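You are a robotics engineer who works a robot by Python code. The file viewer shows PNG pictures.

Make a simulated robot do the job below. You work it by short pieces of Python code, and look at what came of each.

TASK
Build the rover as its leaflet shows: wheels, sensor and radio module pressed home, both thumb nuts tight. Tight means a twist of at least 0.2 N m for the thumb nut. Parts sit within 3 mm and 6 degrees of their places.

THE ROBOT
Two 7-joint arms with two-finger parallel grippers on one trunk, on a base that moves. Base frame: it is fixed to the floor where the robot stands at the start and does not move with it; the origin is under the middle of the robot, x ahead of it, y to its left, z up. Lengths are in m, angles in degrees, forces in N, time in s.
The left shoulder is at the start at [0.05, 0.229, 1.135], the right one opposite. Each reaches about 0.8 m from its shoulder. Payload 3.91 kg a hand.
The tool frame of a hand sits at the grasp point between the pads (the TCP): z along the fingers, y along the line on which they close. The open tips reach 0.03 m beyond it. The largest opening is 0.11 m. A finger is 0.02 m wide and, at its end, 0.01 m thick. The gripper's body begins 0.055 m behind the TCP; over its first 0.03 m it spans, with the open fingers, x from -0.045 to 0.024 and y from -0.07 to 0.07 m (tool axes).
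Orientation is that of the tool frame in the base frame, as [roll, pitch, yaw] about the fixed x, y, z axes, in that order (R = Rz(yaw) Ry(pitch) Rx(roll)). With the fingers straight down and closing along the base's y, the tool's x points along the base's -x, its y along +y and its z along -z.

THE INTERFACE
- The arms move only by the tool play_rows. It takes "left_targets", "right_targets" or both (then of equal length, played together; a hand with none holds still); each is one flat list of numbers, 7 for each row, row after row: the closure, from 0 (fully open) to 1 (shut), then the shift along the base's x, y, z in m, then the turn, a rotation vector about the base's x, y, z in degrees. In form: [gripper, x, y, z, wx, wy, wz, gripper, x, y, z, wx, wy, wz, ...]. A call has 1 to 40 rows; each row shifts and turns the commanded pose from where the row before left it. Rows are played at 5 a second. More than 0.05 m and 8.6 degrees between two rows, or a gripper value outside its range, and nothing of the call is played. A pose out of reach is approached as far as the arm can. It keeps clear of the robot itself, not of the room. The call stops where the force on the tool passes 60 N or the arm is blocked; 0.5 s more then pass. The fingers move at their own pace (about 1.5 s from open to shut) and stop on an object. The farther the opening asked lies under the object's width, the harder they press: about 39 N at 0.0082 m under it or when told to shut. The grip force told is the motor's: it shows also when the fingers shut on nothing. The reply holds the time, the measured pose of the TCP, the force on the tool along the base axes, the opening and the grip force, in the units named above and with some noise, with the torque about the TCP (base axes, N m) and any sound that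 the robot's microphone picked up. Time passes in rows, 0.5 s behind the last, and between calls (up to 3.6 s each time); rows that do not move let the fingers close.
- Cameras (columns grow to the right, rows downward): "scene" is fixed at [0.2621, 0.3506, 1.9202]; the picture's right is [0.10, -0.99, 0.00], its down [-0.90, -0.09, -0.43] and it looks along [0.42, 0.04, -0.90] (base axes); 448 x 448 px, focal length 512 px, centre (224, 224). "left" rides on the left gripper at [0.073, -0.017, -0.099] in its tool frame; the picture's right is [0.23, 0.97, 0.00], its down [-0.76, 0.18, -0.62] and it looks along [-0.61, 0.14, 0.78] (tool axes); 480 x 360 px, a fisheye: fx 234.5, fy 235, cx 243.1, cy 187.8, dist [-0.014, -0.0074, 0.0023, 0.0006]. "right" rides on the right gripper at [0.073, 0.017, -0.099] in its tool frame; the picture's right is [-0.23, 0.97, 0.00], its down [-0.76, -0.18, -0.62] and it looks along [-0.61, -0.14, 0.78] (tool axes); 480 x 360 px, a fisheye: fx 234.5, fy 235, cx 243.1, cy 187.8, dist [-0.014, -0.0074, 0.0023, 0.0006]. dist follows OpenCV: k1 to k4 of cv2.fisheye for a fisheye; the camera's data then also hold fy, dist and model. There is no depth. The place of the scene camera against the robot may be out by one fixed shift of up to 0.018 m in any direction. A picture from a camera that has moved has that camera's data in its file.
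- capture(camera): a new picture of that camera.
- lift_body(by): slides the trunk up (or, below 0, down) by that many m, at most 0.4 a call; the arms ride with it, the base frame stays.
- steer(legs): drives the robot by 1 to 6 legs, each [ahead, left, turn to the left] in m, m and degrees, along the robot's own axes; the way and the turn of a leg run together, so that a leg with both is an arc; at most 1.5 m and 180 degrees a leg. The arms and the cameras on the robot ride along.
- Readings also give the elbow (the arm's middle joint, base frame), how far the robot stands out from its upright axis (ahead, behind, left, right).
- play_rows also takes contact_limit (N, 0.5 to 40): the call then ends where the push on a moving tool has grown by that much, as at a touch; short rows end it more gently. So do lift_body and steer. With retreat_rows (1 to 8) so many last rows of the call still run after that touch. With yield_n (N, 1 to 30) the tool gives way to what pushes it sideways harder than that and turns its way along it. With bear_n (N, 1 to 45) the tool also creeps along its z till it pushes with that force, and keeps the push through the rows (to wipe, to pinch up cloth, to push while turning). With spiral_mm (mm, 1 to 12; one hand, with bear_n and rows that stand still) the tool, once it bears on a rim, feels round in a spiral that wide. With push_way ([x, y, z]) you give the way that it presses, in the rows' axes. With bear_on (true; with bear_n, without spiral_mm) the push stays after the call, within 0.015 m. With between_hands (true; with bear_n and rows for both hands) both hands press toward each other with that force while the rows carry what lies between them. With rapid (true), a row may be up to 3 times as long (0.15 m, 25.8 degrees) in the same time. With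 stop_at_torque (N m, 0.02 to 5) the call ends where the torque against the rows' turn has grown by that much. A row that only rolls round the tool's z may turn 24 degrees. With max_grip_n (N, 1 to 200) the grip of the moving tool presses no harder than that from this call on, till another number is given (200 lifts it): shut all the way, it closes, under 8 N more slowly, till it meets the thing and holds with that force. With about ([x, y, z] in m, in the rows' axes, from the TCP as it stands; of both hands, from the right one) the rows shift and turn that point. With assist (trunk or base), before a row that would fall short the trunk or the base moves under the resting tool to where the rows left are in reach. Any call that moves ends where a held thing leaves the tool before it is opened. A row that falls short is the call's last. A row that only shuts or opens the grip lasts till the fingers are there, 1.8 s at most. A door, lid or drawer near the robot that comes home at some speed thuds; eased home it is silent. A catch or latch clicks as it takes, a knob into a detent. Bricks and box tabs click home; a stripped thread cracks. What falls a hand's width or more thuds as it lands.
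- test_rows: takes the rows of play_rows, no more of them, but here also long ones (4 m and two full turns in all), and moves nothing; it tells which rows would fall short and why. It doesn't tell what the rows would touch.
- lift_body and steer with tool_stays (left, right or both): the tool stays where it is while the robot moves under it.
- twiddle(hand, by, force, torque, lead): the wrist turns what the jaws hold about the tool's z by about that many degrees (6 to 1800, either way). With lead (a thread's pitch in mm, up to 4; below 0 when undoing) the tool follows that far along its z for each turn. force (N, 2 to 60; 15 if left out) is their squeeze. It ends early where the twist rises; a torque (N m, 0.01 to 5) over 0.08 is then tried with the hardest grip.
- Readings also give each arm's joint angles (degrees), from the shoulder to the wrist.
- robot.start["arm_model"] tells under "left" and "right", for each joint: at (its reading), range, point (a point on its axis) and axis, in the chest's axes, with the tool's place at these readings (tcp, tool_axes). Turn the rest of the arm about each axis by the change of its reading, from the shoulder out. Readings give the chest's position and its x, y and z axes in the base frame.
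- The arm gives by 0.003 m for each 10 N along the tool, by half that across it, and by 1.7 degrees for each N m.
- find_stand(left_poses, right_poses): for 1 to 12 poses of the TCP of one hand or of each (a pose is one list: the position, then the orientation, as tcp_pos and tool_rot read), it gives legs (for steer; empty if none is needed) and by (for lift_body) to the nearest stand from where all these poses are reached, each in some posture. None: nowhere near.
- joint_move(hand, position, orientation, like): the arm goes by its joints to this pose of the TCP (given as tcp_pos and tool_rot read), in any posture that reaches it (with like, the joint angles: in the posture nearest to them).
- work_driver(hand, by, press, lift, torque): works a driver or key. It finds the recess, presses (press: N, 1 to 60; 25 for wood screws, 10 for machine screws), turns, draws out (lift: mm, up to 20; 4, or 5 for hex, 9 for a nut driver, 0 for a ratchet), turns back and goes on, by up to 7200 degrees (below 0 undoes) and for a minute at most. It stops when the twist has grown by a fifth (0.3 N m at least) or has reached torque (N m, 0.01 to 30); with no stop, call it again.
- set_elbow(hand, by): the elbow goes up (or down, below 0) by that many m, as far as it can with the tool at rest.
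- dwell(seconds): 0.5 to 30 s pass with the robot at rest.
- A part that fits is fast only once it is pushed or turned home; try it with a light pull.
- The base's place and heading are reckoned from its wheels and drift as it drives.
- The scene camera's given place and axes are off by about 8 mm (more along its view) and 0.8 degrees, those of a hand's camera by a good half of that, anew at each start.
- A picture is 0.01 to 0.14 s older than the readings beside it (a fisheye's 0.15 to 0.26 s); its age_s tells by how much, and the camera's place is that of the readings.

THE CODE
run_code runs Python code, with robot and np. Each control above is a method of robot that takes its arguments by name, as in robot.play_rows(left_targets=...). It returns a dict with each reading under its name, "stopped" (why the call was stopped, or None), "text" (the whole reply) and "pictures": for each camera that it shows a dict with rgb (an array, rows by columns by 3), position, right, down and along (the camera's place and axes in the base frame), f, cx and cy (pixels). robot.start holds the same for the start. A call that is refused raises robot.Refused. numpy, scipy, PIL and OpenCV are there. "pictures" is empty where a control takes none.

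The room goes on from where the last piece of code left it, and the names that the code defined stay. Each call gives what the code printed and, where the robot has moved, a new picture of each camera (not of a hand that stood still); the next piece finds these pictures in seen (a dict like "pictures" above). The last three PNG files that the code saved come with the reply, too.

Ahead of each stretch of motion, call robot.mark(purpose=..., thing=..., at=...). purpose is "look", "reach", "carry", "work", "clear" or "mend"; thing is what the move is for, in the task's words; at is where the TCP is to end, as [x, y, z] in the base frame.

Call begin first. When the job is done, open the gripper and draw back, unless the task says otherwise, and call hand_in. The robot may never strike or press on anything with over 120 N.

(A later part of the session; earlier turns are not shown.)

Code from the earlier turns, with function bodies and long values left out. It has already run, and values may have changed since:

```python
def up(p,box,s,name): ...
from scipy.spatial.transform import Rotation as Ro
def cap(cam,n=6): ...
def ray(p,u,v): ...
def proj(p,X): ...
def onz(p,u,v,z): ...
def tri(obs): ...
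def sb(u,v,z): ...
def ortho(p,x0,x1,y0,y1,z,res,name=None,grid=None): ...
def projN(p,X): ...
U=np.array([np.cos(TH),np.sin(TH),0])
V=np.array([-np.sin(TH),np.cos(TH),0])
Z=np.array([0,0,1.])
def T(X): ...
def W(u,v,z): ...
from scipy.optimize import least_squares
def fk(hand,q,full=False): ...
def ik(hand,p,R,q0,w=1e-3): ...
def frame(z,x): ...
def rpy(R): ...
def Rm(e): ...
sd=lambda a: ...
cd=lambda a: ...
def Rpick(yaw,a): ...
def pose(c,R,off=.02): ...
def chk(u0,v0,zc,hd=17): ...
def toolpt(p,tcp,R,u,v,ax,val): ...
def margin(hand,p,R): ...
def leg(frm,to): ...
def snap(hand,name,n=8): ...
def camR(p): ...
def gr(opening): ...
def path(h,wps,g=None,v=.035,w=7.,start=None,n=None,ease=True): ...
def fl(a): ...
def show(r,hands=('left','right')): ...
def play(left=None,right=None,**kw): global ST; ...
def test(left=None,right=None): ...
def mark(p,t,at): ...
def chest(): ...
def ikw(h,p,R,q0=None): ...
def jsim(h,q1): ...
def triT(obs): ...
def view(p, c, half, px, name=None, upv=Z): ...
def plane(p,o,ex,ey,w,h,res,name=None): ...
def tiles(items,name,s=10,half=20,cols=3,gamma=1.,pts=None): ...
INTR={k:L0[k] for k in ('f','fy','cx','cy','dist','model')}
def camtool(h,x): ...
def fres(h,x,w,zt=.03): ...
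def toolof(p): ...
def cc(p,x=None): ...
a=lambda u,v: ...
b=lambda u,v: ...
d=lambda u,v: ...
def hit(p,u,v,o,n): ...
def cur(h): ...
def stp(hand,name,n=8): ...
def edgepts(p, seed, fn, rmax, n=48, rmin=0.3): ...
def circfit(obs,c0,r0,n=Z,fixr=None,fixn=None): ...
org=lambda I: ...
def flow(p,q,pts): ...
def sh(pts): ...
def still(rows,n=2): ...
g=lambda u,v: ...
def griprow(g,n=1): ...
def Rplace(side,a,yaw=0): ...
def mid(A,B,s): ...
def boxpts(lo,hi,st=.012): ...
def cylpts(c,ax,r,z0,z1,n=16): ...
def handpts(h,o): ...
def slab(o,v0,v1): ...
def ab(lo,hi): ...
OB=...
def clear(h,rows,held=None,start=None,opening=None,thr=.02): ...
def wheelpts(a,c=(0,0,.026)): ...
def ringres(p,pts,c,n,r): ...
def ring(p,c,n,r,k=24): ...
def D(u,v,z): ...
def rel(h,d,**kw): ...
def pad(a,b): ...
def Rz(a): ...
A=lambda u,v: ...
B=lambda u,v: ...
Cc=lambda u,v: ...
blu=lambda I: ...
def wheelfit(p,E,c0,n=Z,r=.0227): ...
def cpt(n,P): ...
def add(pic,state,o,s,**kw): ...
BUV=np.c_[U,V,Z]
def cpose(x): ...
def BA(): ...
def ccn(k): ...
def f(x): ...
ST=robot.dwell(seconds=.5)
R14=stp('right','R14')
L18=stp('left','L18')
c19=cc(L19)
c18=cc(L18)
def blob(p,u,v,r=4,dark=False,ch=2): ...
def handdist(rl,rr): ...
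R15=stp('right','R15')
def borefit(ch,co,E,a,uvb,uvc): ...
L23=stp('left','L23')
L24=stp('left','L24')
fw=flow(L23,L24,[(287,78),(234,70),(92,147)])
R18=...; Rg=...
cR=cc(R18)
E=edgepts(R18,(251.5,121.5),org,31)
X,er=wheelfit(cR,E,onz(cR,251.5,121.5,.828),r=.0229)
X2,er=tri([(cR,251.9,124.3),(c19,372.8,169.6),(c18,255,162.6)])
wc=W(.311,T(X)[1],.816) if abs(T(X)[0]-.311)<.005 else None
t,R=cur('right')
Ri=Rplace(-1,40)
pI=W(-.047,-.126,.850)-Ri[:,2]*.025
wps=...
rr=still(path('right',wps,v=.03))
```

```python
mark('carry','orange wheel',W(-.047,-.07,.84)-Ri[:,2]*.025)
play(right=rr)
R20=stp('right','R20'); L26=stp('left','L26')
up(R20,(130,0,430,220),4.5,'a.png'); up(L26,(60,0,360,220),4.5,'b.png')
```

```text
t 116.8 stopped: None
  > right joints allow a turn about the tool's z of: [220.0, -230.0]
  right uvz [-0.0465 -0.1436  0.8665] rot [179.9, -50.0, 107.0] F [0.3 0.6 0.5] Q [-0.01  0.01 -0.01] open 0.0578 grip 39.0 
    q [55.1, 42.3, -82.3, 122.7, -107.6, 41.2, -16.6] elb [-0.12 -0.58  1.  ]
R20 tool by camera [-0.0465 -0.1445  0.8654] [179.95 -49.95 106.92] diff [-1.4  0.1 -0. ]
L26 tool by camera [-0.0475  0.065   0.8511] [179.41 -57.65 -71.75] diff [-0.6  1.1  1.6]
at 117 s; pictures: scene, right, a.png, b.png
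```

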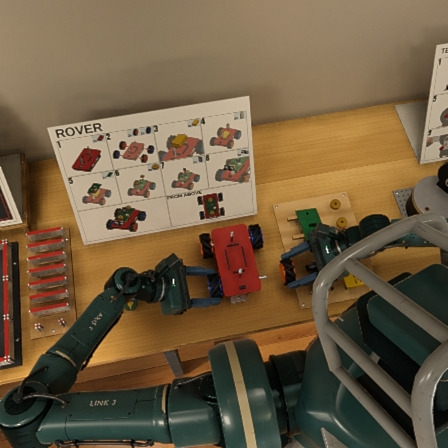

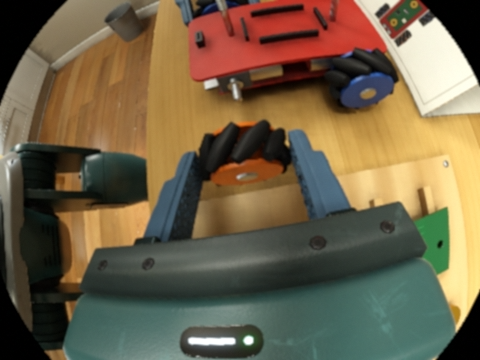

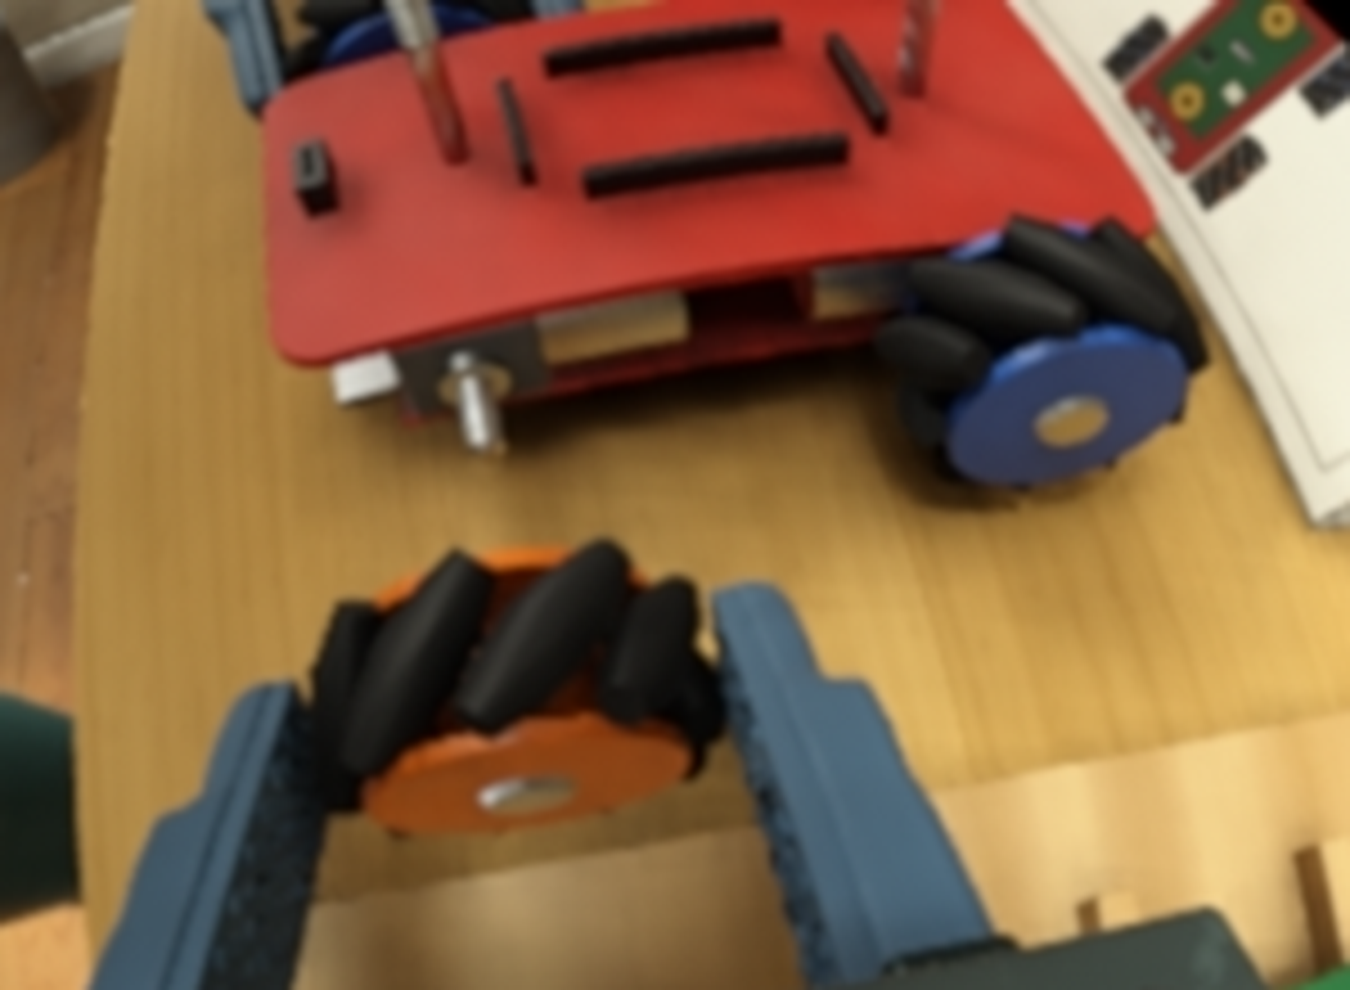

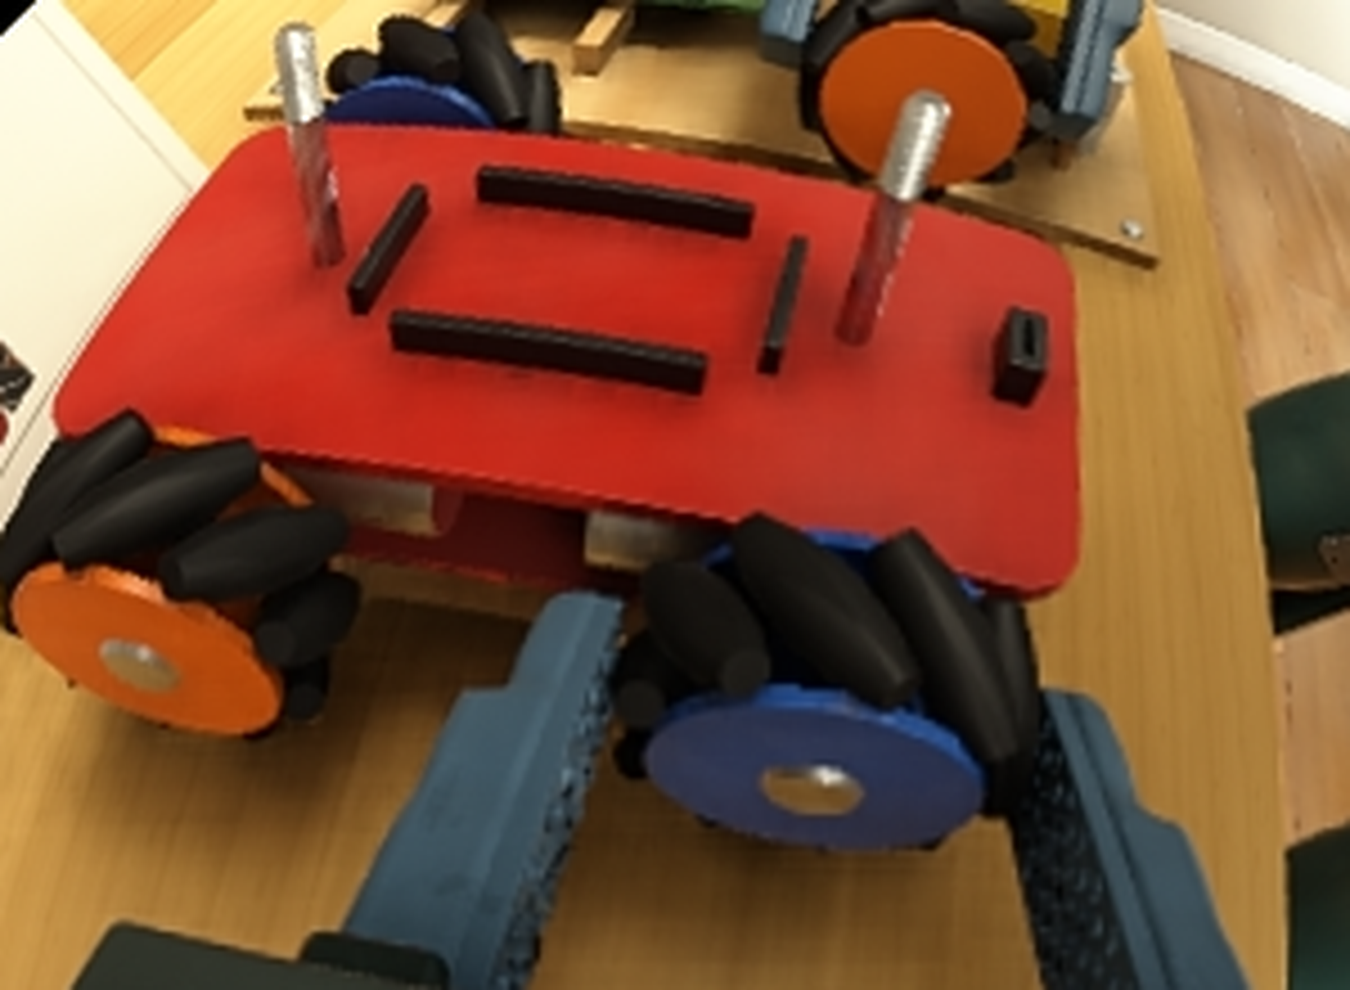

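```python
add('R20',7,(130,0),4.5,ax_NR=(486,447),co_NR=(475,385),so_=(311,160),sb_N=(455,155),sb_F=(912,89),lw_NL=(543,54),lw_FL=(780,21),lw_NR=(583,173),lw_FR=(851,135),sw_NL=(503,80),sw_NR=(525,167),sw_FL=(832,35),sw_FR=(882,113))
add('R20',7,(0,0),1,sFLb=blob(R20,446.5,163.5,5))
add('L26',7,(60,0),4.5,so_=(1029,335),st_N=(929,103),st_F=(295,32),sb_N=(854,334),sb_F=(328,258),lw_FL=(391,315),lw_NL=(708,361),lw_FR=(478,170),lw_NR=(755,207),sw_FL=(356,286),sw_FR=(419,186),sw_NL=(772,342),sw_NR=(799,238),sNLb=(1132,228))
cal,CP,SS,XS,NN=BA(); CAL={k:v.copy() for k,v in cal.items()}
print(cal);print({k:round(float(v),1) for k,v in CP.items()});print(SS[7],NN['R20'],NN['L26'])
cl=ccn('L26');cr=ccn('R20'); oc,Rch=cpose(SS[7]); tip=oc+Rch@cpt('ax_NR',CP); print('axle',T(tip),'centre',T(oc),BUV.T@Rch[:,1])
EL=edgepts(L26,(265,23),org,28,rmin=.55); EL=EL[(EL[:,1]>14)&(abs(EL[:,0]-261)>9)]
ER=np.array([(380,823),(430,836),(500,834),(560,824),(640,800),(688,768),(363,803)])/4.5+[130,0]
inn=np.array([(490,554),(530,548),(570,547),(385,600)])/4.5+[130,0]
def f(x):
    c=x[:3]/1000; r=x[3]/1000; n=cr['R']@np.array([sd(x[5]),0,cd(x[5])]); b_=c+n*x[4]/1000
    return np.r_[ringres(cr,ER,c,n,r),ringres(cr,inn,b_,n,r),ringres(cl,EL,b_,n,r),proj(cr,c-n*.0014)-[130+526/4.5,798/4.5],(x[4]-25)/.3,(x[5]-40)/1]
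s=least_squares(f,np.r_[(cr['t']+cr['R']@[-.008,0,.015])*1000,23,25,40],loss='soft_l1',f_scale=.4); x=s.x; print(x[3:],np.median(abs(s.fun)))
n=cr['R']@np.array([sd(x[5]),0,cd(x[5])]); bore=(x[:3]+n*x[4])/1000; print(T(bore),BUV.T@n,'delta',BUV.T@(tip-bore),cr['R'].T@(bore-cr['t']))
```

```text
rms 0.41783431782070996 [('R10', 'ax_NR', array([0.2, 1.6])), ('R10', 'sb_F', array([1.1, 1.4])), ('R10', 'lw_NR', array([-1.3,  0.3])), ('L14', 'ax_NL', array([0.2, 1.6])), ('L14', 'co_NL', array([0.3, 1.1])), ('L14', 'sb_N', array([ 0.4, -1.2])), ('L14', 'so_', array([-1.6, -1.1])), ('L9', 'ax_FL', array([ 0.1, -1.5])), ('L10', 'lw_FL', array([-1.6, -0.1])), ('R15', 'st_F', array([0.3, 1.2])), ('L22', 'sb_F', array([1.5, 0.1]))] [0.0706 0.0977]
sd [0.51 0.49 0.65 0.15 0.17 0.11 0.42 0.41 0.62 0.11 0.11 0.13]
{'left': array([0.1473, 0.9118, 0.1764, 0.1416, 0.3775, 0.2834]), 'right': array([-0.5299, -0.9024,  0.0667,  0.0541,  0.1291,  0.1483])}
{'aU': 49.4, 'aV': 59.1, 'cV': 45.0, 'aZ': 14.5, 'sU': 43.5, 'sH': 44.1, 'lU': 23.4, 'lV': 19.1, 'wH': 5.6, 'eU': 32.0, 'eV': 13.5, 'kU': 68.9, 'kH': 8.5}
[ 0.2576 -5.5072 -0.1934 -0.0909  0.0294  0.3029] [-0.3657 -0.2036  0.1023  0.0073 -0.0169  0.05  ] [ 0.5673  0.3031 -0.0235  0.0021 -0.0014  0.0073]
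axle [-0.0458 -0.0759  0.8384] centre [ 0.0033 -0.0165  0.8528] [-0.0053  1.     -0.0016]
[22.9615 24.9865 39.5042] 0.15877769974443093
[-0.047  -0.1104  0.844 ] [ 0.0011  1.     -0.0095] delta [ 0.0012  0.0345 -0.0056] [ 0.0056 -0.0002  0.0401]
at 117 s; pictures: none, as the robot has not moved
```

```python
rr=rel('right',D(.0012,.030,-.0056),v=.015); clear('right',rr,opening=.06,thr=.03)
play(right=rr)
mark('work','orange wheel',cur('right')[0]+V*.019)
play(right=griprow(1,3),bear_n=25,spiral_mm=3,push_way=fl(V)); show(ST,['left'])
R21=stp('right','R21'); L27=stp('left','L27')
```

```text
5 rows {('radio', 'finger'): (0.0294, 0), ('radio', 'body'): (0.0148, 4), ('sp2', 'body'): (0.0257, 4), ('wFR', 'finger'): (0.0262, 4)}
t 118.1 stopped: None
  > right joints allow a turn about the tool's z of: [210.0, -230.0]
  right uvz [-0.0472 -0.1153  0.8595] rot [179.9, -50.0, 107.0] F [-0.3  0.1 -0.8] Q [-0.02 -0.02  0.01] open 0.0578 grip 39.0 
    q [54.4, 36.5, -82.6, 119.9, -112.1, 42.3, -12.5] elb [-0.11 -0.56  0.99]
t 124.5 stopped: stopped in row 3 (right hand): it sank and bears again, or is held from two sides; the commanded pose is now the measured one
  > right joints allow a turn about the tool's z of: [200.0, -250.0]
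  > the right tool went since the first touch: [-0.0017, 0.0139, 0.0015]
  > heard: snap
  > stopped in row 3 (right hand): it sank and bears again, or is held from two sides; the commanded pose is now the measured one
  right uvz [-0.0438 -0.0809  0.8595] rot [-178.3, -40.6, 104.5] F [ 0.8 -1.2  0.1] Q [ 0.   -0.02 -0.04] open 0.0578 grip 38.0 
    q [58.5, 25.8, -82.9, 115.9, -116.4, 54.9, -1.3] elb [-0.08 -0.51  0.98]
t 124.5 stopped: stopped in row 3 (right hand): it sank and bears again, or is held from two sides; the commanded pose is now the measured one
  > right joints allow a turn about the tool's z of: [200.0, -250.0]
  > the right tool went since the first touch: [-0.0017, 0.0139, 0.0015]
  > heard: snap
  > stopped in row 3 (right hand): it sank and bears again, or is held from two sides; the commanded pose is now the measured one
  left uvz [-0.0455  0.0761  0.8531] rot [179.2, -57.0, -71.4] F [-1.1  2.5 -1.1] Q [-0.04  0.05 -0.01] open 0.0583 grip 39.1 
    q [39.7, 80.7, -70.2, 113.0, -43.5, 48.3, -93.8] elb [-0.28  0.37  1.09]
R21 tool by camera [-0.045  -0.0819  0.861 ] [-178.26  -40.59  104.44] diff [ 0.2 -1.3 -1.7]
L27 tool by camera [-0.0452  0.0748  0.8514] [179.26 -56.86 -71.5 ] diff [-0.7 -0.3  2. ]
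at 125 s; pictures: scene, right, left
```

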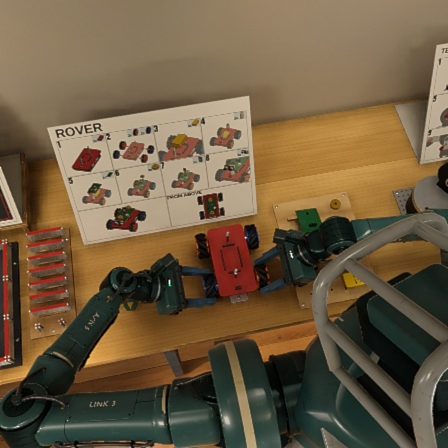

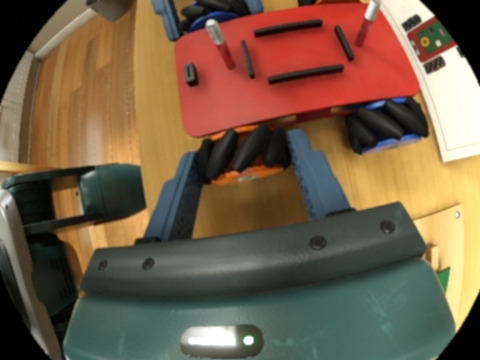

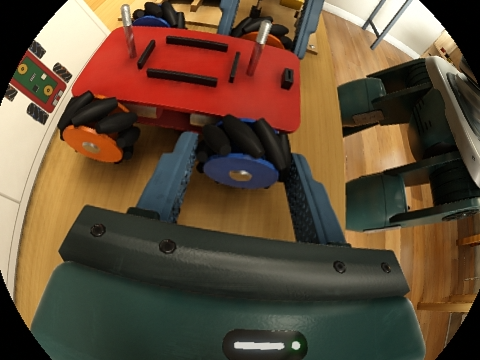

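```python
mark('work','orange wheel',cur('right')[0]-V*.008)
play(left=still(np.array([np.r_[1,D(0,-.004,0)/2,0,0,0]]*2)),right=still(np.array([np.r_[1,D(0,-.010,0)/2,0,0,0]]*2)))
R22=stp('right','R22'); L28=stp('left','L28'); print(flow(R21,R22,[(190,74),(247,58),(344,43)]),flow(L27,L28,[(248,28),(280,38)]))
up(R14,(315,0,450,170),7,'a.png'); up(R15,(5,20,185,220),6,'b.png'); up(L18,(50,0,280,120),6,'c.png')
```

```text
t 125.4 stopped: None
  > left joints allow a turn about the tool's z of: [80.0, -270.0]
  > right joints allow a turn about the tool's z of: [210.0, -250.0]
  left uvz [-0.0455  0.0669  0.8519] rot [179.2, -57.0, -71.4] F [-0.4 -5.3  0.1] Q [ 0.08 -0.01  0.09] open 0.0583 grip 38.6 
    q [39.9, 80.1, -70.4, 113.7, -44.5, 47.4, -92.5] elb [-0.28  0.37  1.08]
  right uvz [-0.0449 -0.0882  0.8618] rot [-178.3, -40.9, 104.5] F [-0.4  7.6 -2. ] Q [ 0.04 -0.01 -0.06] open 0.0578 grip 38.2 
    q [58.3, 27.3, -82.8, 116.7, -115.8, 54.4, -2.3] elb [-0.08 -0.51  0.99]
R22 tool by camera [-0.0443 -0.0884  0.8607] [-178.28  -40.99  104.54] diff [-0.8  0.6  0.7]
L28 tool by camera [-0.0463  0.068   0.8522] [179.24 -56.98 -71.55] diff [-0.3  0.7 -1. ]
[[ 0.1709  0.0546]
 [ 0.149   0.9699]
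 [-0.0473 -0.0438]] [[-0.0377  0.0913]
 [-0.1226  0.0596]]
at 125 s; pictures: scene, right, left, a.png, b.png, c.png
```

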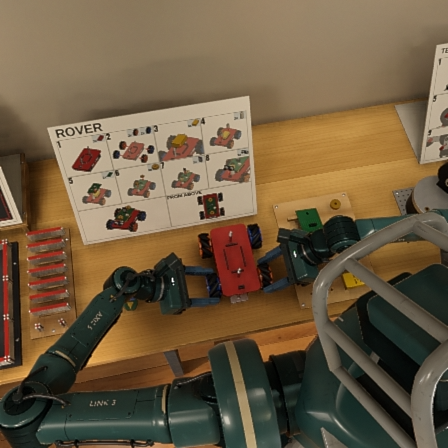

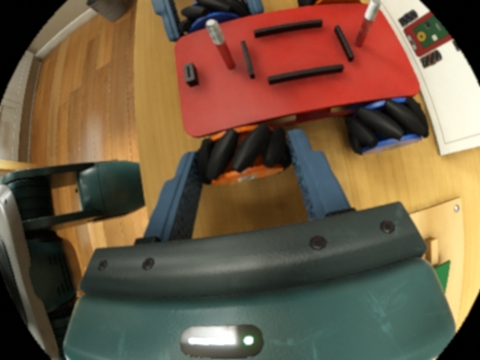

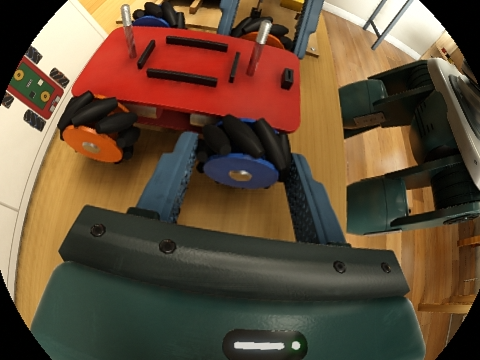

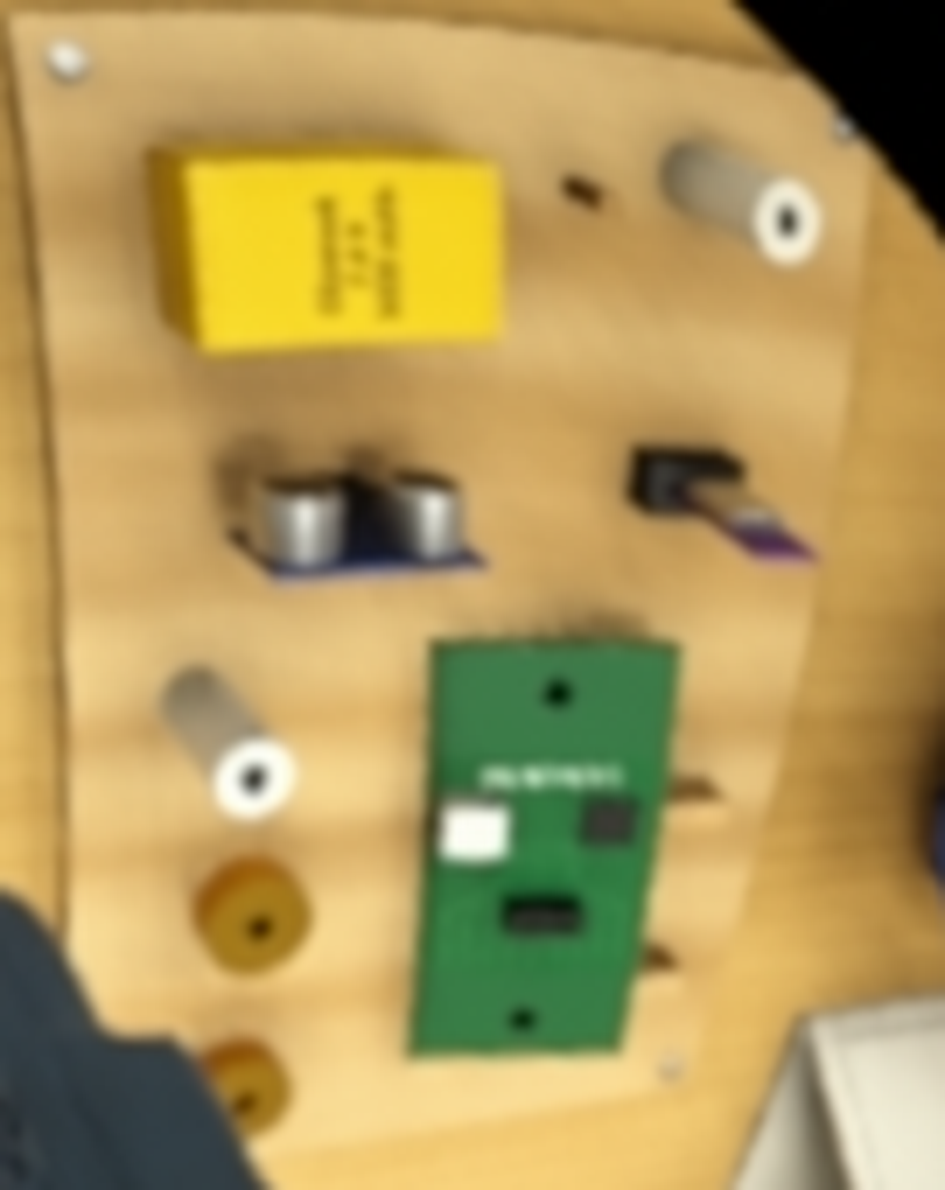

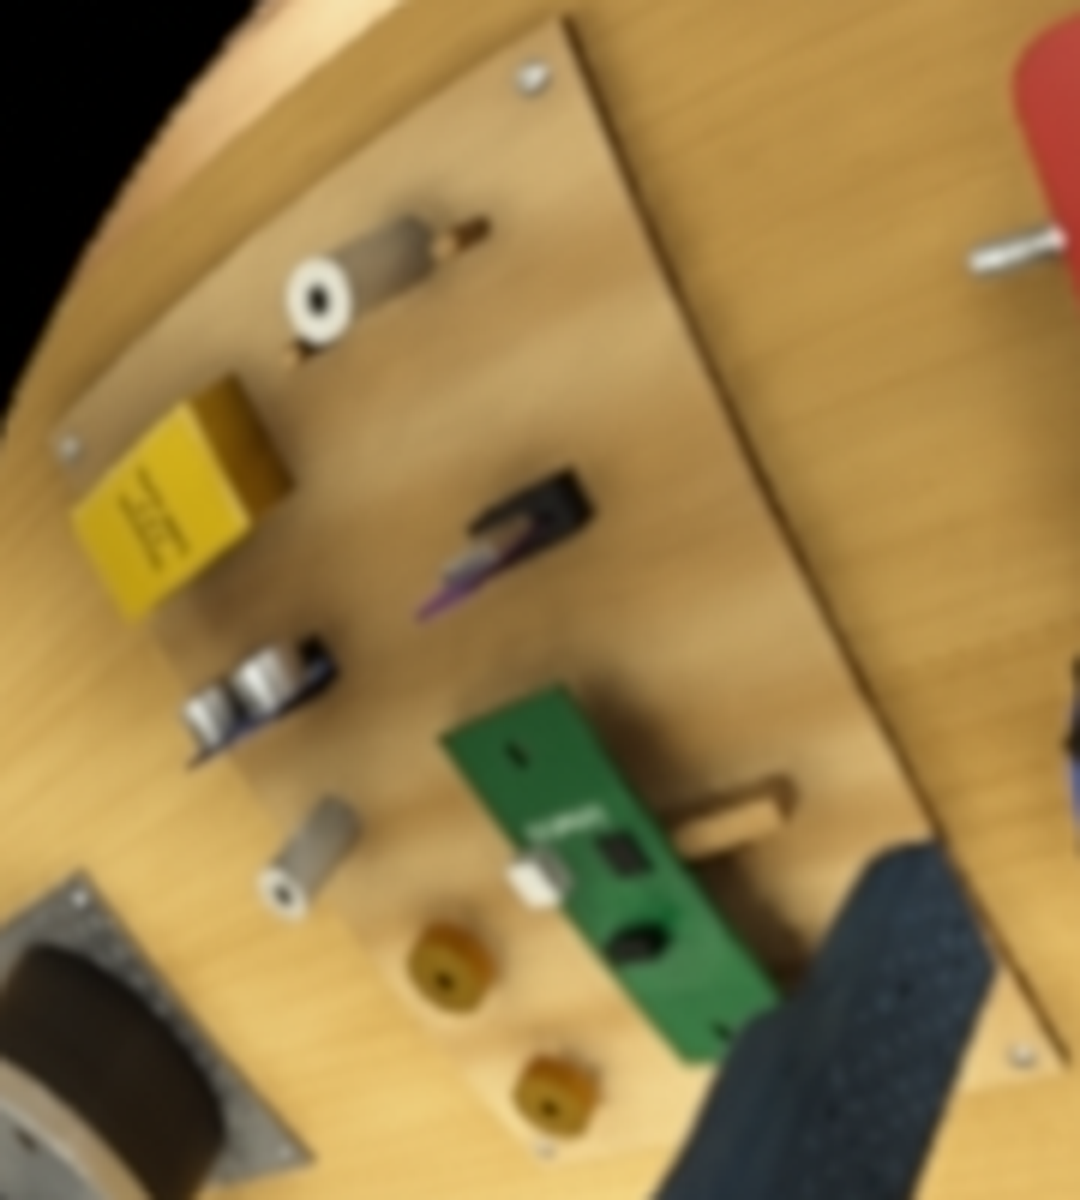

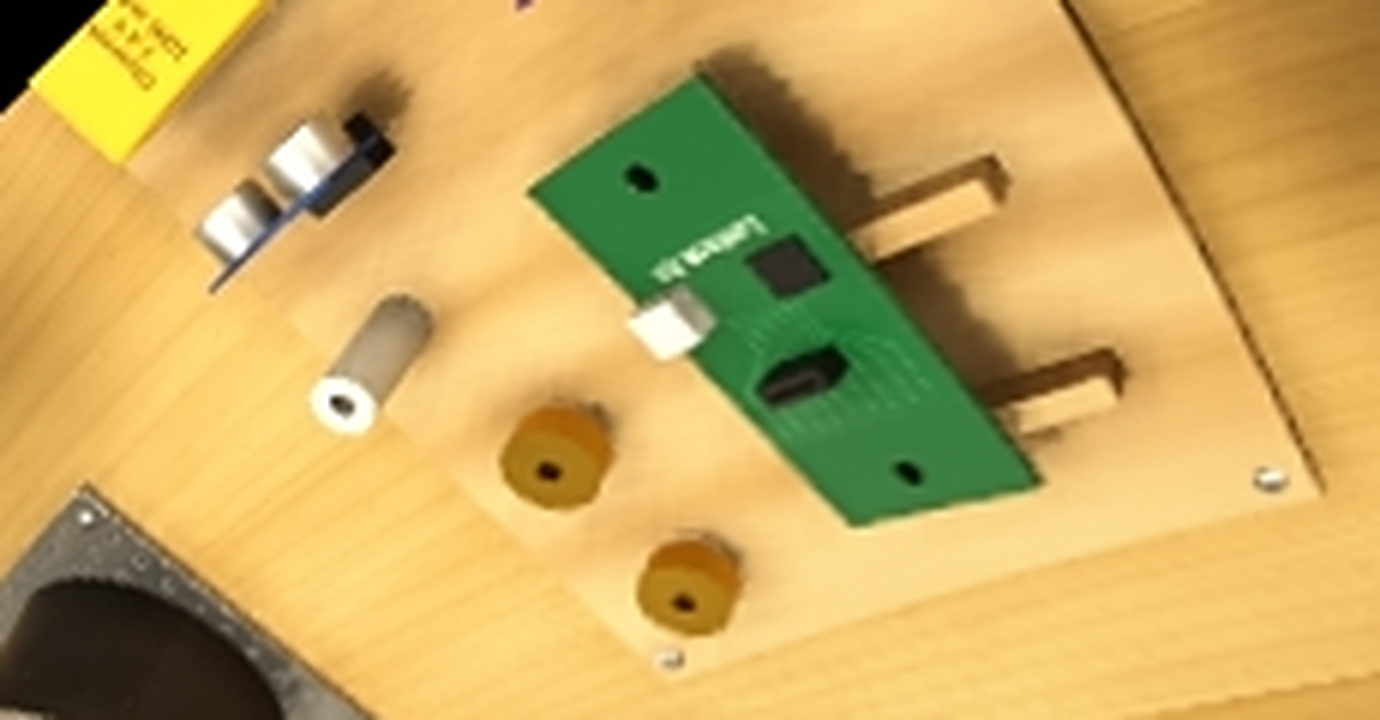

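```python
add('R14',5,(315,0),7,sNRb=(68,59),sFLb=(670,1068),sp2b=(787,220),sp1b=(254,779),nut2=(260,927),nut1=(246,1102),bNR=(432,639),bNL=(683,642),bFR=(409,1057),bFL=(620,1054),hN=(558,693),hF=(523,1019),bsock=(546,925),tNR=(186,160),tNL=(501,162),tFL=(502,338),tFR=(204,353),seR=(274,580),raR=(757,557))
add('R15',5,(5,20),6,sNRb=(68,446),sFRb=(547,1152),sp1b=(282,894),nut2=(444,980),nut1=(549,1107),bNR=(437,738),bNL=(560,683),bFR=(690,1066),hN=(515,755),hF=(720,1031),bsock=(630,953),tNL=(187,402),tFL=(250,523),tFR=(131,620),tNR=(71,515),seR=(189,768),raR=(415,621))
add('L18',5,(50,0),6,sFLb=(1271,478),sFRb=(670,658),sp1b=(342,404),nut2=(548,470),nut1=(683,602),bNR=(527,191),bNL=(698,73),bFR=(854,528),bFL=(1043,486),hN=(641,179),hF=(907,473),bsock=(792,387),tFR=(119,163),tNR=(28,82),seR=(210,292),raR=(518,9))
cal,CP,SS,XS,NN=BA(); CAL={k:v.copy() for k,v in cal.items()}
print(cal)
for k,v in XS.items(): print(k,T(v))
bt=np.array([T(XS[k]) for k in ('tNR','tNL','tFL','tFR')]); print(bt.mean(0),(bt[1]+bt[2]-bt[0]-bt[3])/2,(bt[2]+bt[3]-bt[0]-bt[1])/2)
```

```text
rms 0.3891241359059324 [('R10', 'ax_NR', array([0.2, 1.6])), ('R10', 'sb_F', array([1.1, 1.3])), ('R10', 'lw_NR', array([-1.3,  0.3])), ('L14', 'ax_NL', array([0.3, 1.7])), ('L14', 'co_NL', array([0.3, 1.1])), ('L14', 'sb_N', array([ 0.4, -1.2])), ('L14', 'so_', array([-1.6, -1.1])), ('L9', 'ax_FL', array([ 0.1, -1.5])), ('L10', 'lw_FL', array([-1.6, -0.1])), ('R15', 'st_F', array([0.3, 1.1])), ('L22', 'sb_F', array([1.5, 0.1])), ('L18', 'tNR', array([-0.4, -1.3]))] [ 0.0797 -0.2659]
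sd [0.44 0.41 0.59 0.1  0.13 0.1  0.39 0.35 0.55 0.09 0.1  0.08]
{'left': array([-0.0937,  0.9305, -0.6373,  0.1392,  0.5679,  0.3246]), 'right': array([-0.2727, -0.6078, -0.6668,  0.1687,  0.1187,  0.1311])}
bFL [ 0.1085 -0.1853  0.8237]
bFR [ 0.1136 -0.24    0.8092]
bNL [-0.0026 -0.1938  0.8213]
bNR [ 0.0023 -0.2493  0.8071]
bsock [ 0.0652 -0.2187  0.8235]
hF [ 0.0984 -0.2142  0.8175]
hN [ 0.0114 -0.2211  0.8155]
lf [ 0.1284 -0.0984  0.8047]
nut1 [ 0.1104 -0.2881  0.8178]
nut2 [ 0.0605 -0.2895  0.8176]
pNL [-0.077   0.0092  0.8037]
pNR [-0.0765 -0.0318  0.8004]
raR [-0.0339 -0.1979  0.8442]
sFL [ 0.137  -0.1479  0.8065]
sFLb [ 0.1355 -0.1473  0.8053]
sFRb [ 0.1325 -0.3139  0.8101]
sNL [-0.1135 -0.1489  0.8061]
sNLb [-0.1158 -0.1475  0.8059]
sNR [-0.1132 -0.3194  0.8065]
sNRb [-0.1157 -0.32    0.8055]
seR [-0.0295 -0.3007  0.8373]
sp1 [ 0.0128 -0.3011  0.8352]
sp1b [ 0.0119 -0.3016  0.8347]
sp2 [-0.0965 -0.1909  0.8357]
sp2b [-0.0988 -0.1911  0.8347]
tFL [-0.0685 -0.2486  0.8241]
tFR [-0.0668 -0.3074  0.8238]
tNL [-0.101  -0.2492  0.8237]
tNR [-0.0994 -0.3085  0.8231]
[-0.0839 -0.2784  0.8237] [-0.0017  0.059   0.0005] [0.0325 0.0009 0.0005]
at 125 s; pictures: none, as the robot has not moved
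```

```python
OB.pop('rest'); OB['sensor']=ab([-.045,-.302,.8],[-.027,-.255,.838]); OB['sp1']=ab([.004,-.31,.8],[.02,-.293,.835]); OB['wNR']=ab([-.078,-.087,.8],[-.015,-.058,.87]); OB['nut1']=ab([.099,-.299,.8],[.122,-.277,.818]); OB['nut2']=ab([.049,-.301,.8],[.072,-.278,.818])
t,R=cur('right'); Rj=Rpick(-88.4,0); pj=W(-.0839,-.2784,.843)
wps=[(t-R[:,2]*.03+Z*.01,R),(W(-.065,-.19,.92),mid(R,Rj,.6)),(pj+Z*.045,Rj),(pj,Rj)]
rr=np.vstack([griprow(gr(.074)),path('right',wps,g=gr(.074),v=.02)]); rr[5:,0]=gr(.048); rr=still(rr,1)
test(right=rr); clear('right',rr)
mark('reach','battery',pj)
play(right=rr); print(T(cur('right')[0]))
play(right=griprow(1,2),max_grip_n=20)
R23=stp('right','R23')
up(R23,(120,40,380,240),4.5,'a.png')
```

```text
every row is in reach
18 rows {('chassis', 'finger'): (0.0079, 0), ('wFR', 'finger'): (0.013, 1), ('wNR', 'finger'): (0.0029, 0), ('sensor', 'finger'): (0.0021, 17), ('tray', 'finger'): (0.007, 16), ('table', 'finger'): (0.012, 16)}
t 130.3 stopped: None
  > right joints allow a turn about the tool's z of: [180.0, -180.0]
  right uvz [-0.0834 -0.2827  0.8431] rot [-179.8, 0.3, 108.5] F [-0.9 -1.   0.3] Q [-0.02 -0.   -0.02] open 0.0478 grip 0.0 
    q [70.5, 42.3, -93.2, 132.5, -111.4, 88.2, 0.0] elb [-0.09 -0.58  1.05]
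[-0.083  -0.2816  0.8449]
t 131.4 stopped: None
  > right joints allow a turn about the tool's z of: [180.0, -180.0]
  right uvz [-0.0834 -0.2827  0.843 ] rot [-179.8, 0.2, 108.5] F [ 0.1 -0.   0.9] Q [ 0.01 -0.    0.01] open 0.0334 grip 18.8 
    q [70.5, 42.3, -93.2, 132.6, -111.4, 88.2, 0.0] elb [-0.09 -0.58  1.05]
R23 tool by camera [-0.0831 -0.2816  0.8447] [-179.85    0.21  108.36] diff [ 1.1  0.3 -1.7]
at 131 s; pictures: scene, right, a.png
```

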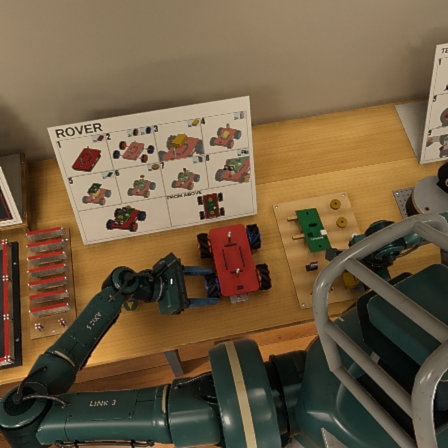

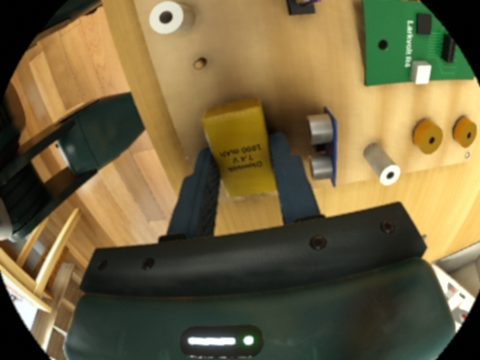

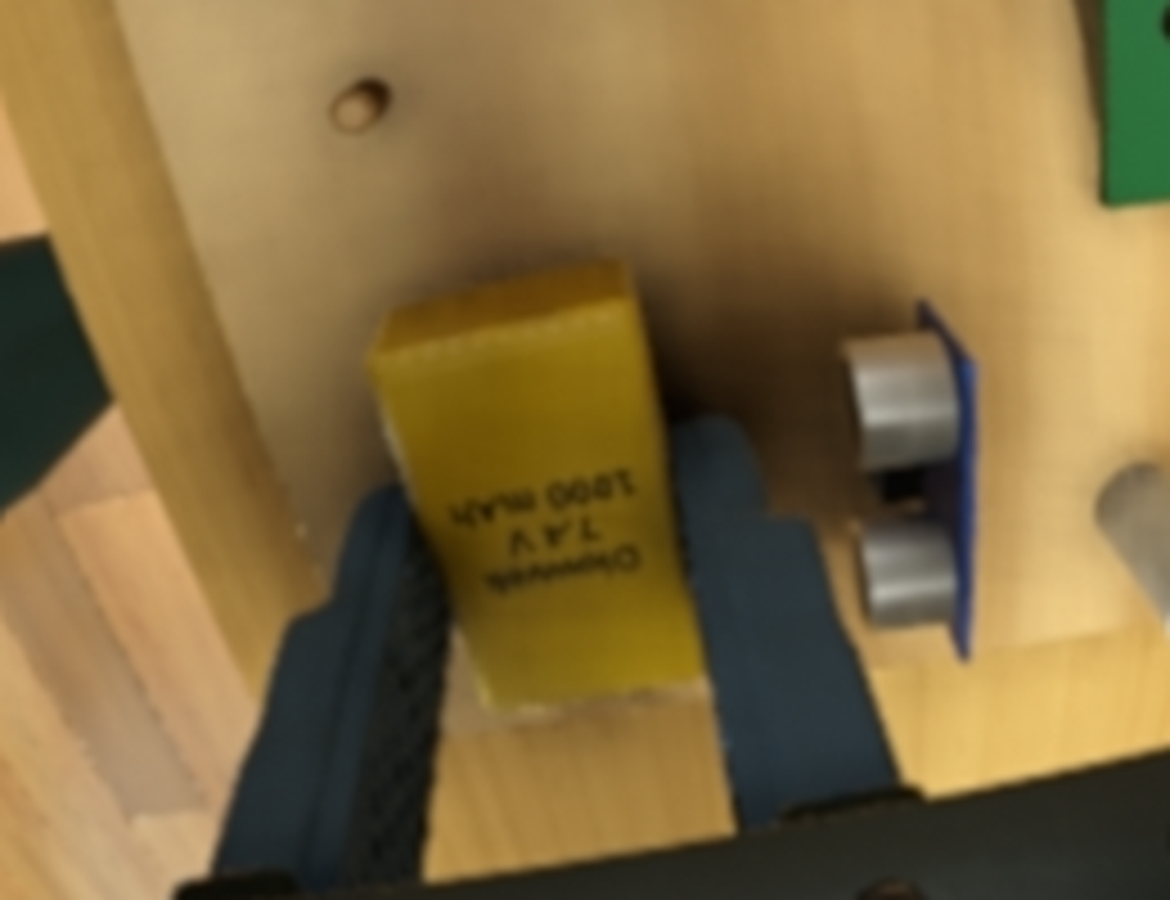

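```python
def ccr(p):
    t,R=toolof(p); d_=cc(p); d_['t']=t; d_['R']=R; return d_
cr=ccr(R23); cs=np.array([cr['R'].T@(onz(cr,120+u/4.5,40+v/4.5,.8237)-cr['t']) for u,v in [(368,355),(639,296),(712,680),(487,714)]]); print(cs,cs.mean(0))
bt_=cs.mean(0); bt_[1]=0; bt_[2]+=.018   # bottom centre in tool
cl=ccn('L26'); oc,Rch=cpose(SS[7]); CinL=(cl['R'].T@(oc-cl['t']),cl['R'].T@Rch)
def chassis():
    t,R=cur('left'); return t+R@CinL[0],R@CinL[1]
oc,Rch=chassis(); yw=np.degrees(np.arctan2(Rch[:,0]@V,Rch[:,0]@U)); print(T(oc),rpy(BUV.T@Rch))
t,R=cur('right'); Rk=Rpick(yw,0); pk=oc-Rk@bt_
wps=[(t+Z*.045,R),(W(-.06,-.2,.935),mid(R,Rk,.4)),(W(-.005,-.07,.945),mid(R,Rk,.95)),(pk+Z*.04,Rk),(pk+Z*.012,Rk)]
held=boxpts(bt_-[.03,.017,.018],bt_+[.03,.017,0],.008)
OB.pop('studs'); OB['stN']=ab([-.043,-.014,.8],[-.037,-.008,.898]); OB['stF']=ab([.044,-.014,.8],[.05,-.008,.898])
rr=still(path('right',wps,v=.028,w=8)); test(right=rr); clear('right',rr,held,opening=.034)
mark('carry','battery',pk)
play(right=rr)
R24=stp('right','R24'); L29=stp('left','L29')
up(R24,(120,0,380,220),4.5,'a.png'); up(L29,(90,0,310,130),6,'b.png')
```

```text
[[ 0.0324 -0.0165  0.0209]
 [ 0.032   0.017   0.0209]
 [-0.0279  0.0167  0.0211]
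 [-0.0268 -0.0176  0.0212]] [ 0.0024 -0.0001  0.021 ]
[ 0.0038 -0.0123  0.8518] [0.4129 0.2001 0.2101]
every row is in reach
20 rows {('table', 'finger'): (0.0191, 0), ('tray', 'finger'): (0.0141, 0), ('sensor', 'finger'): (0.0114, 0), ('table', 'held'): (0.01, 0), ('tray', 'held'): (0.005, 0), ('stN', 'held'): (0.0087, 14), ('stF', 'held'): (0.0102, 15), ('chassis', 'held'): (0.0088, 17), ('chassis', 'finger'): (0.0178, 17)}
t 135.5 stopped: None
  > right joints allow a turn about the tool's z of: [270.0, -80.0]
  right uvz [ 0.0038 -0.0135  0.9019] rot [179.9, 0.1, -162.6] F [0.1 0.5 0.3] Q [-0.03  0.05  0.03] open 0.0334 grip 18.8 
    q [83.2, -10.1, -90.6, 77.9, -96.8, 89.1, -91.9] elb [-0.03 -0.31  1.1 ]
R24 tool by camera [ 0.004  -0.0128  0.9026] [ 179.89    0.16 -162.62] diff [-0.2  0.8 -0.7]
L29 tool by camera [-0.0463  0.0694  0.8509] [179.02 -57.01 -71.51] diff [-1.3  1.3  0.8]
at 136 s; pictures: scene, right, a.png, b.png
```

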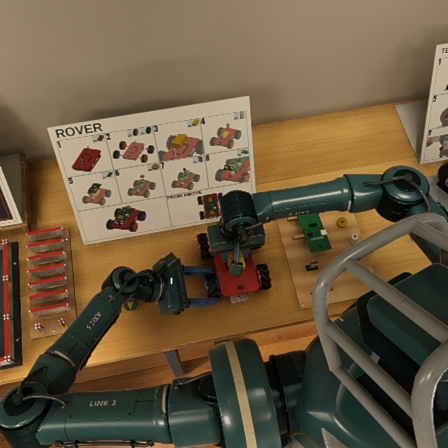

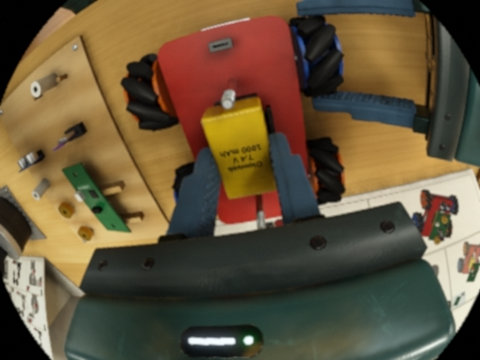

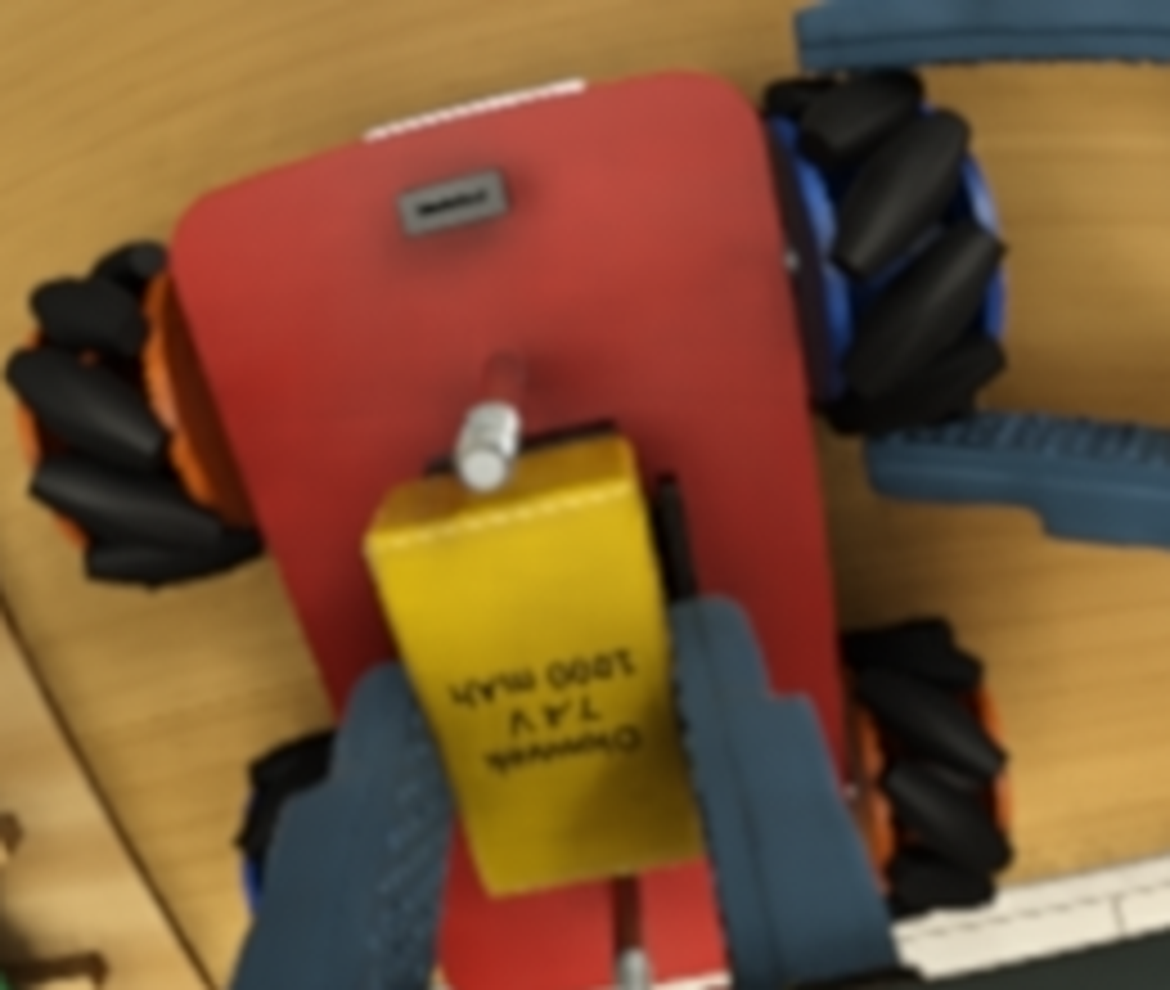

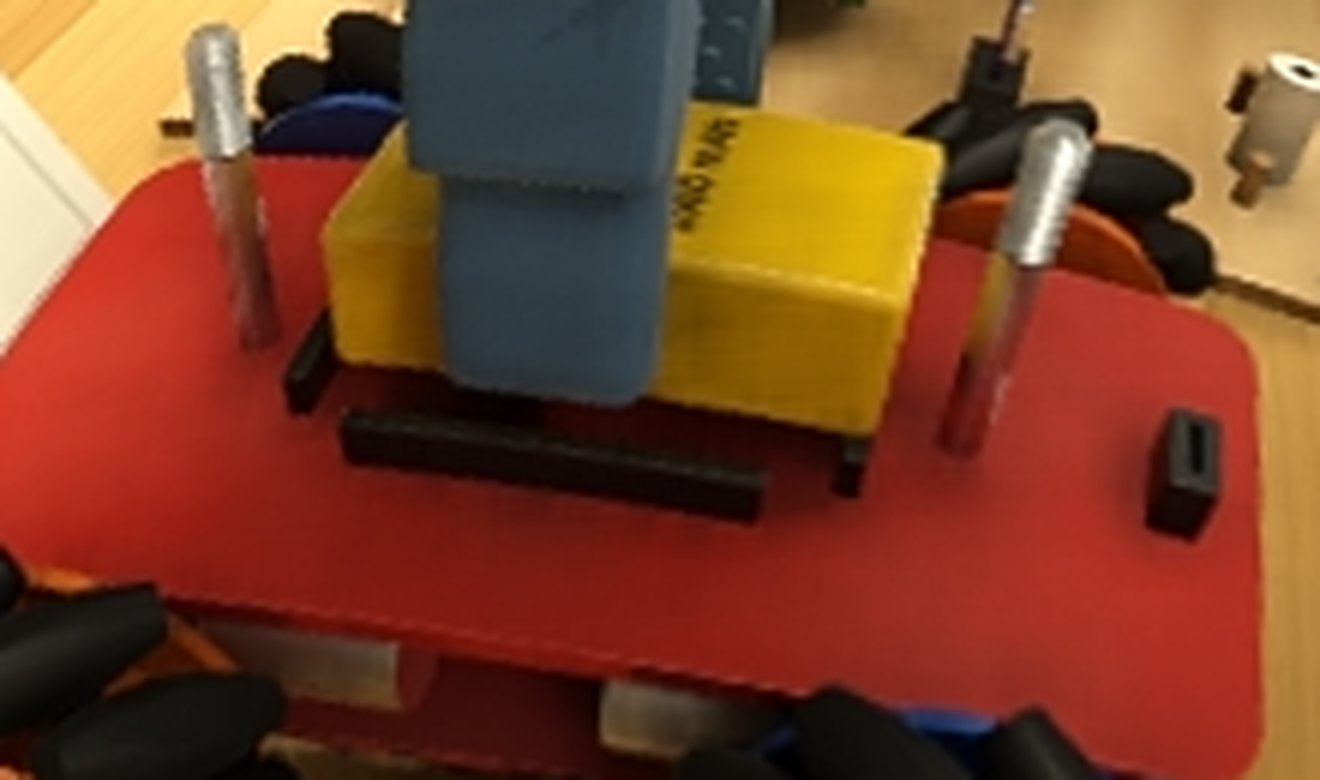

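```python
def inC(c,oc,Rch,sh=np.zeros(3)):
    return dict(INTR,rgb=c['rgb'],position=Rch.T@(c['position']-oc)+sh,right=Rch.T@c['right'],down=Rch.T@c['down'],along=Rch.T@c['along'],t=Rch.T@(c['t']-oc)+sh,R=Rch.T@c['R'])
def pairfit(pl,pr,feat,res,x0,verbose=True):
    # chassis-frame fit; feat: chassis features in right picture; res(cl,cr,x)->pixel residuals
    l_=ccr(pl); r_=ccr(pr); oc=l_['t']+l_['R']@CinL[0]; Rch=l_['R']@CinL[1]; cl=inC(l_,oc,Rch)
    def cams(x): return cl,inC(r_,oc,Rch@Ro.from_rotvec(np.radians(x[3:6])).as_matrix(),x[:3]/1000)
    def f(x):
        cl,cr=cams(x); o=[(proj(cr,cpt(n,CP) if isinstance(n,str) else np.array(n))-uv)/.4 for n,uv in feat.items()]
        return np.concatenate(o+[np.ravel(res(cl,cr,x[6:]))/.4,x[:3]/.9,x[3:6]/.15])
    s=least_squares(f,np.r_[np.zeros(6),x0],loss='soft_l1')
    if verbose: print('cam corr',s.x[:6].round(2),'rms',np.sqrt(np.mean(s.fun[:-6]**2)).round(2)*.4,'x',s.x[6:].round(2),'sd',np.sqrt(np.diag(np.linalg.pinv(s.jac.T@s.jac)))[6:].round(2))
    return s.x[6:],cams(s.x),Rch,s
def rv(x): return Ro.from_rotvec(np.radians(x)).as_matrix()
def bres(cl,cr,x):
    P_=lambda a,b,c:(x[:3]+rv(x[3:6])@[a*30,b*17,c*18])/1000
    o=[proj(cl,P_(*k))-[90+u/6,v/6] for k,(u,v) in {(1,1,1):(322,238),(-1,1,1):(903,301),(-1,-1,1):(944,146),(1,1,0):(338,362),(-1,1,0):(880,440)}.items()]
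    o+=[proj(cr,P_(*k))-[120+u/4.5,v/4.5] for k,(u,v) in {(-1,-1,1):(363,541),(-1,1,1):(638,483),(1,1,1):(712,858),(1,-1,1):(488,898),(-1,-1,0):(388,490),(-1,1,0):(626,432)}.items()]
    return np.array(o)
print(flow(L26,L29,[(287,78),(234,70),(92,147)]))
x,_,Rch,s=pairfit(L29,R24,{'so_':(120+453/4.5,203/4.5),'st_N':(120+484/4.5,470/4.5)},bres,[0,0,12,0,0,0])
```

```text
[[  0.6072  -0.387 ]
 [-54.6844 -12.2927]
 [ -0.1175  -0.3563]]
cam corr [-1.84 -1.66 -1.54 -0.02  0.05  0.06] rms 0.5599999999999999 x [-4.22 -2.11 10.59  0.41  1.38 -0.17] sd [0.22 0.36 0.34 0.87 0.47 0.3 ]
at 136 s; pictures: none, as the robot has not moved
```

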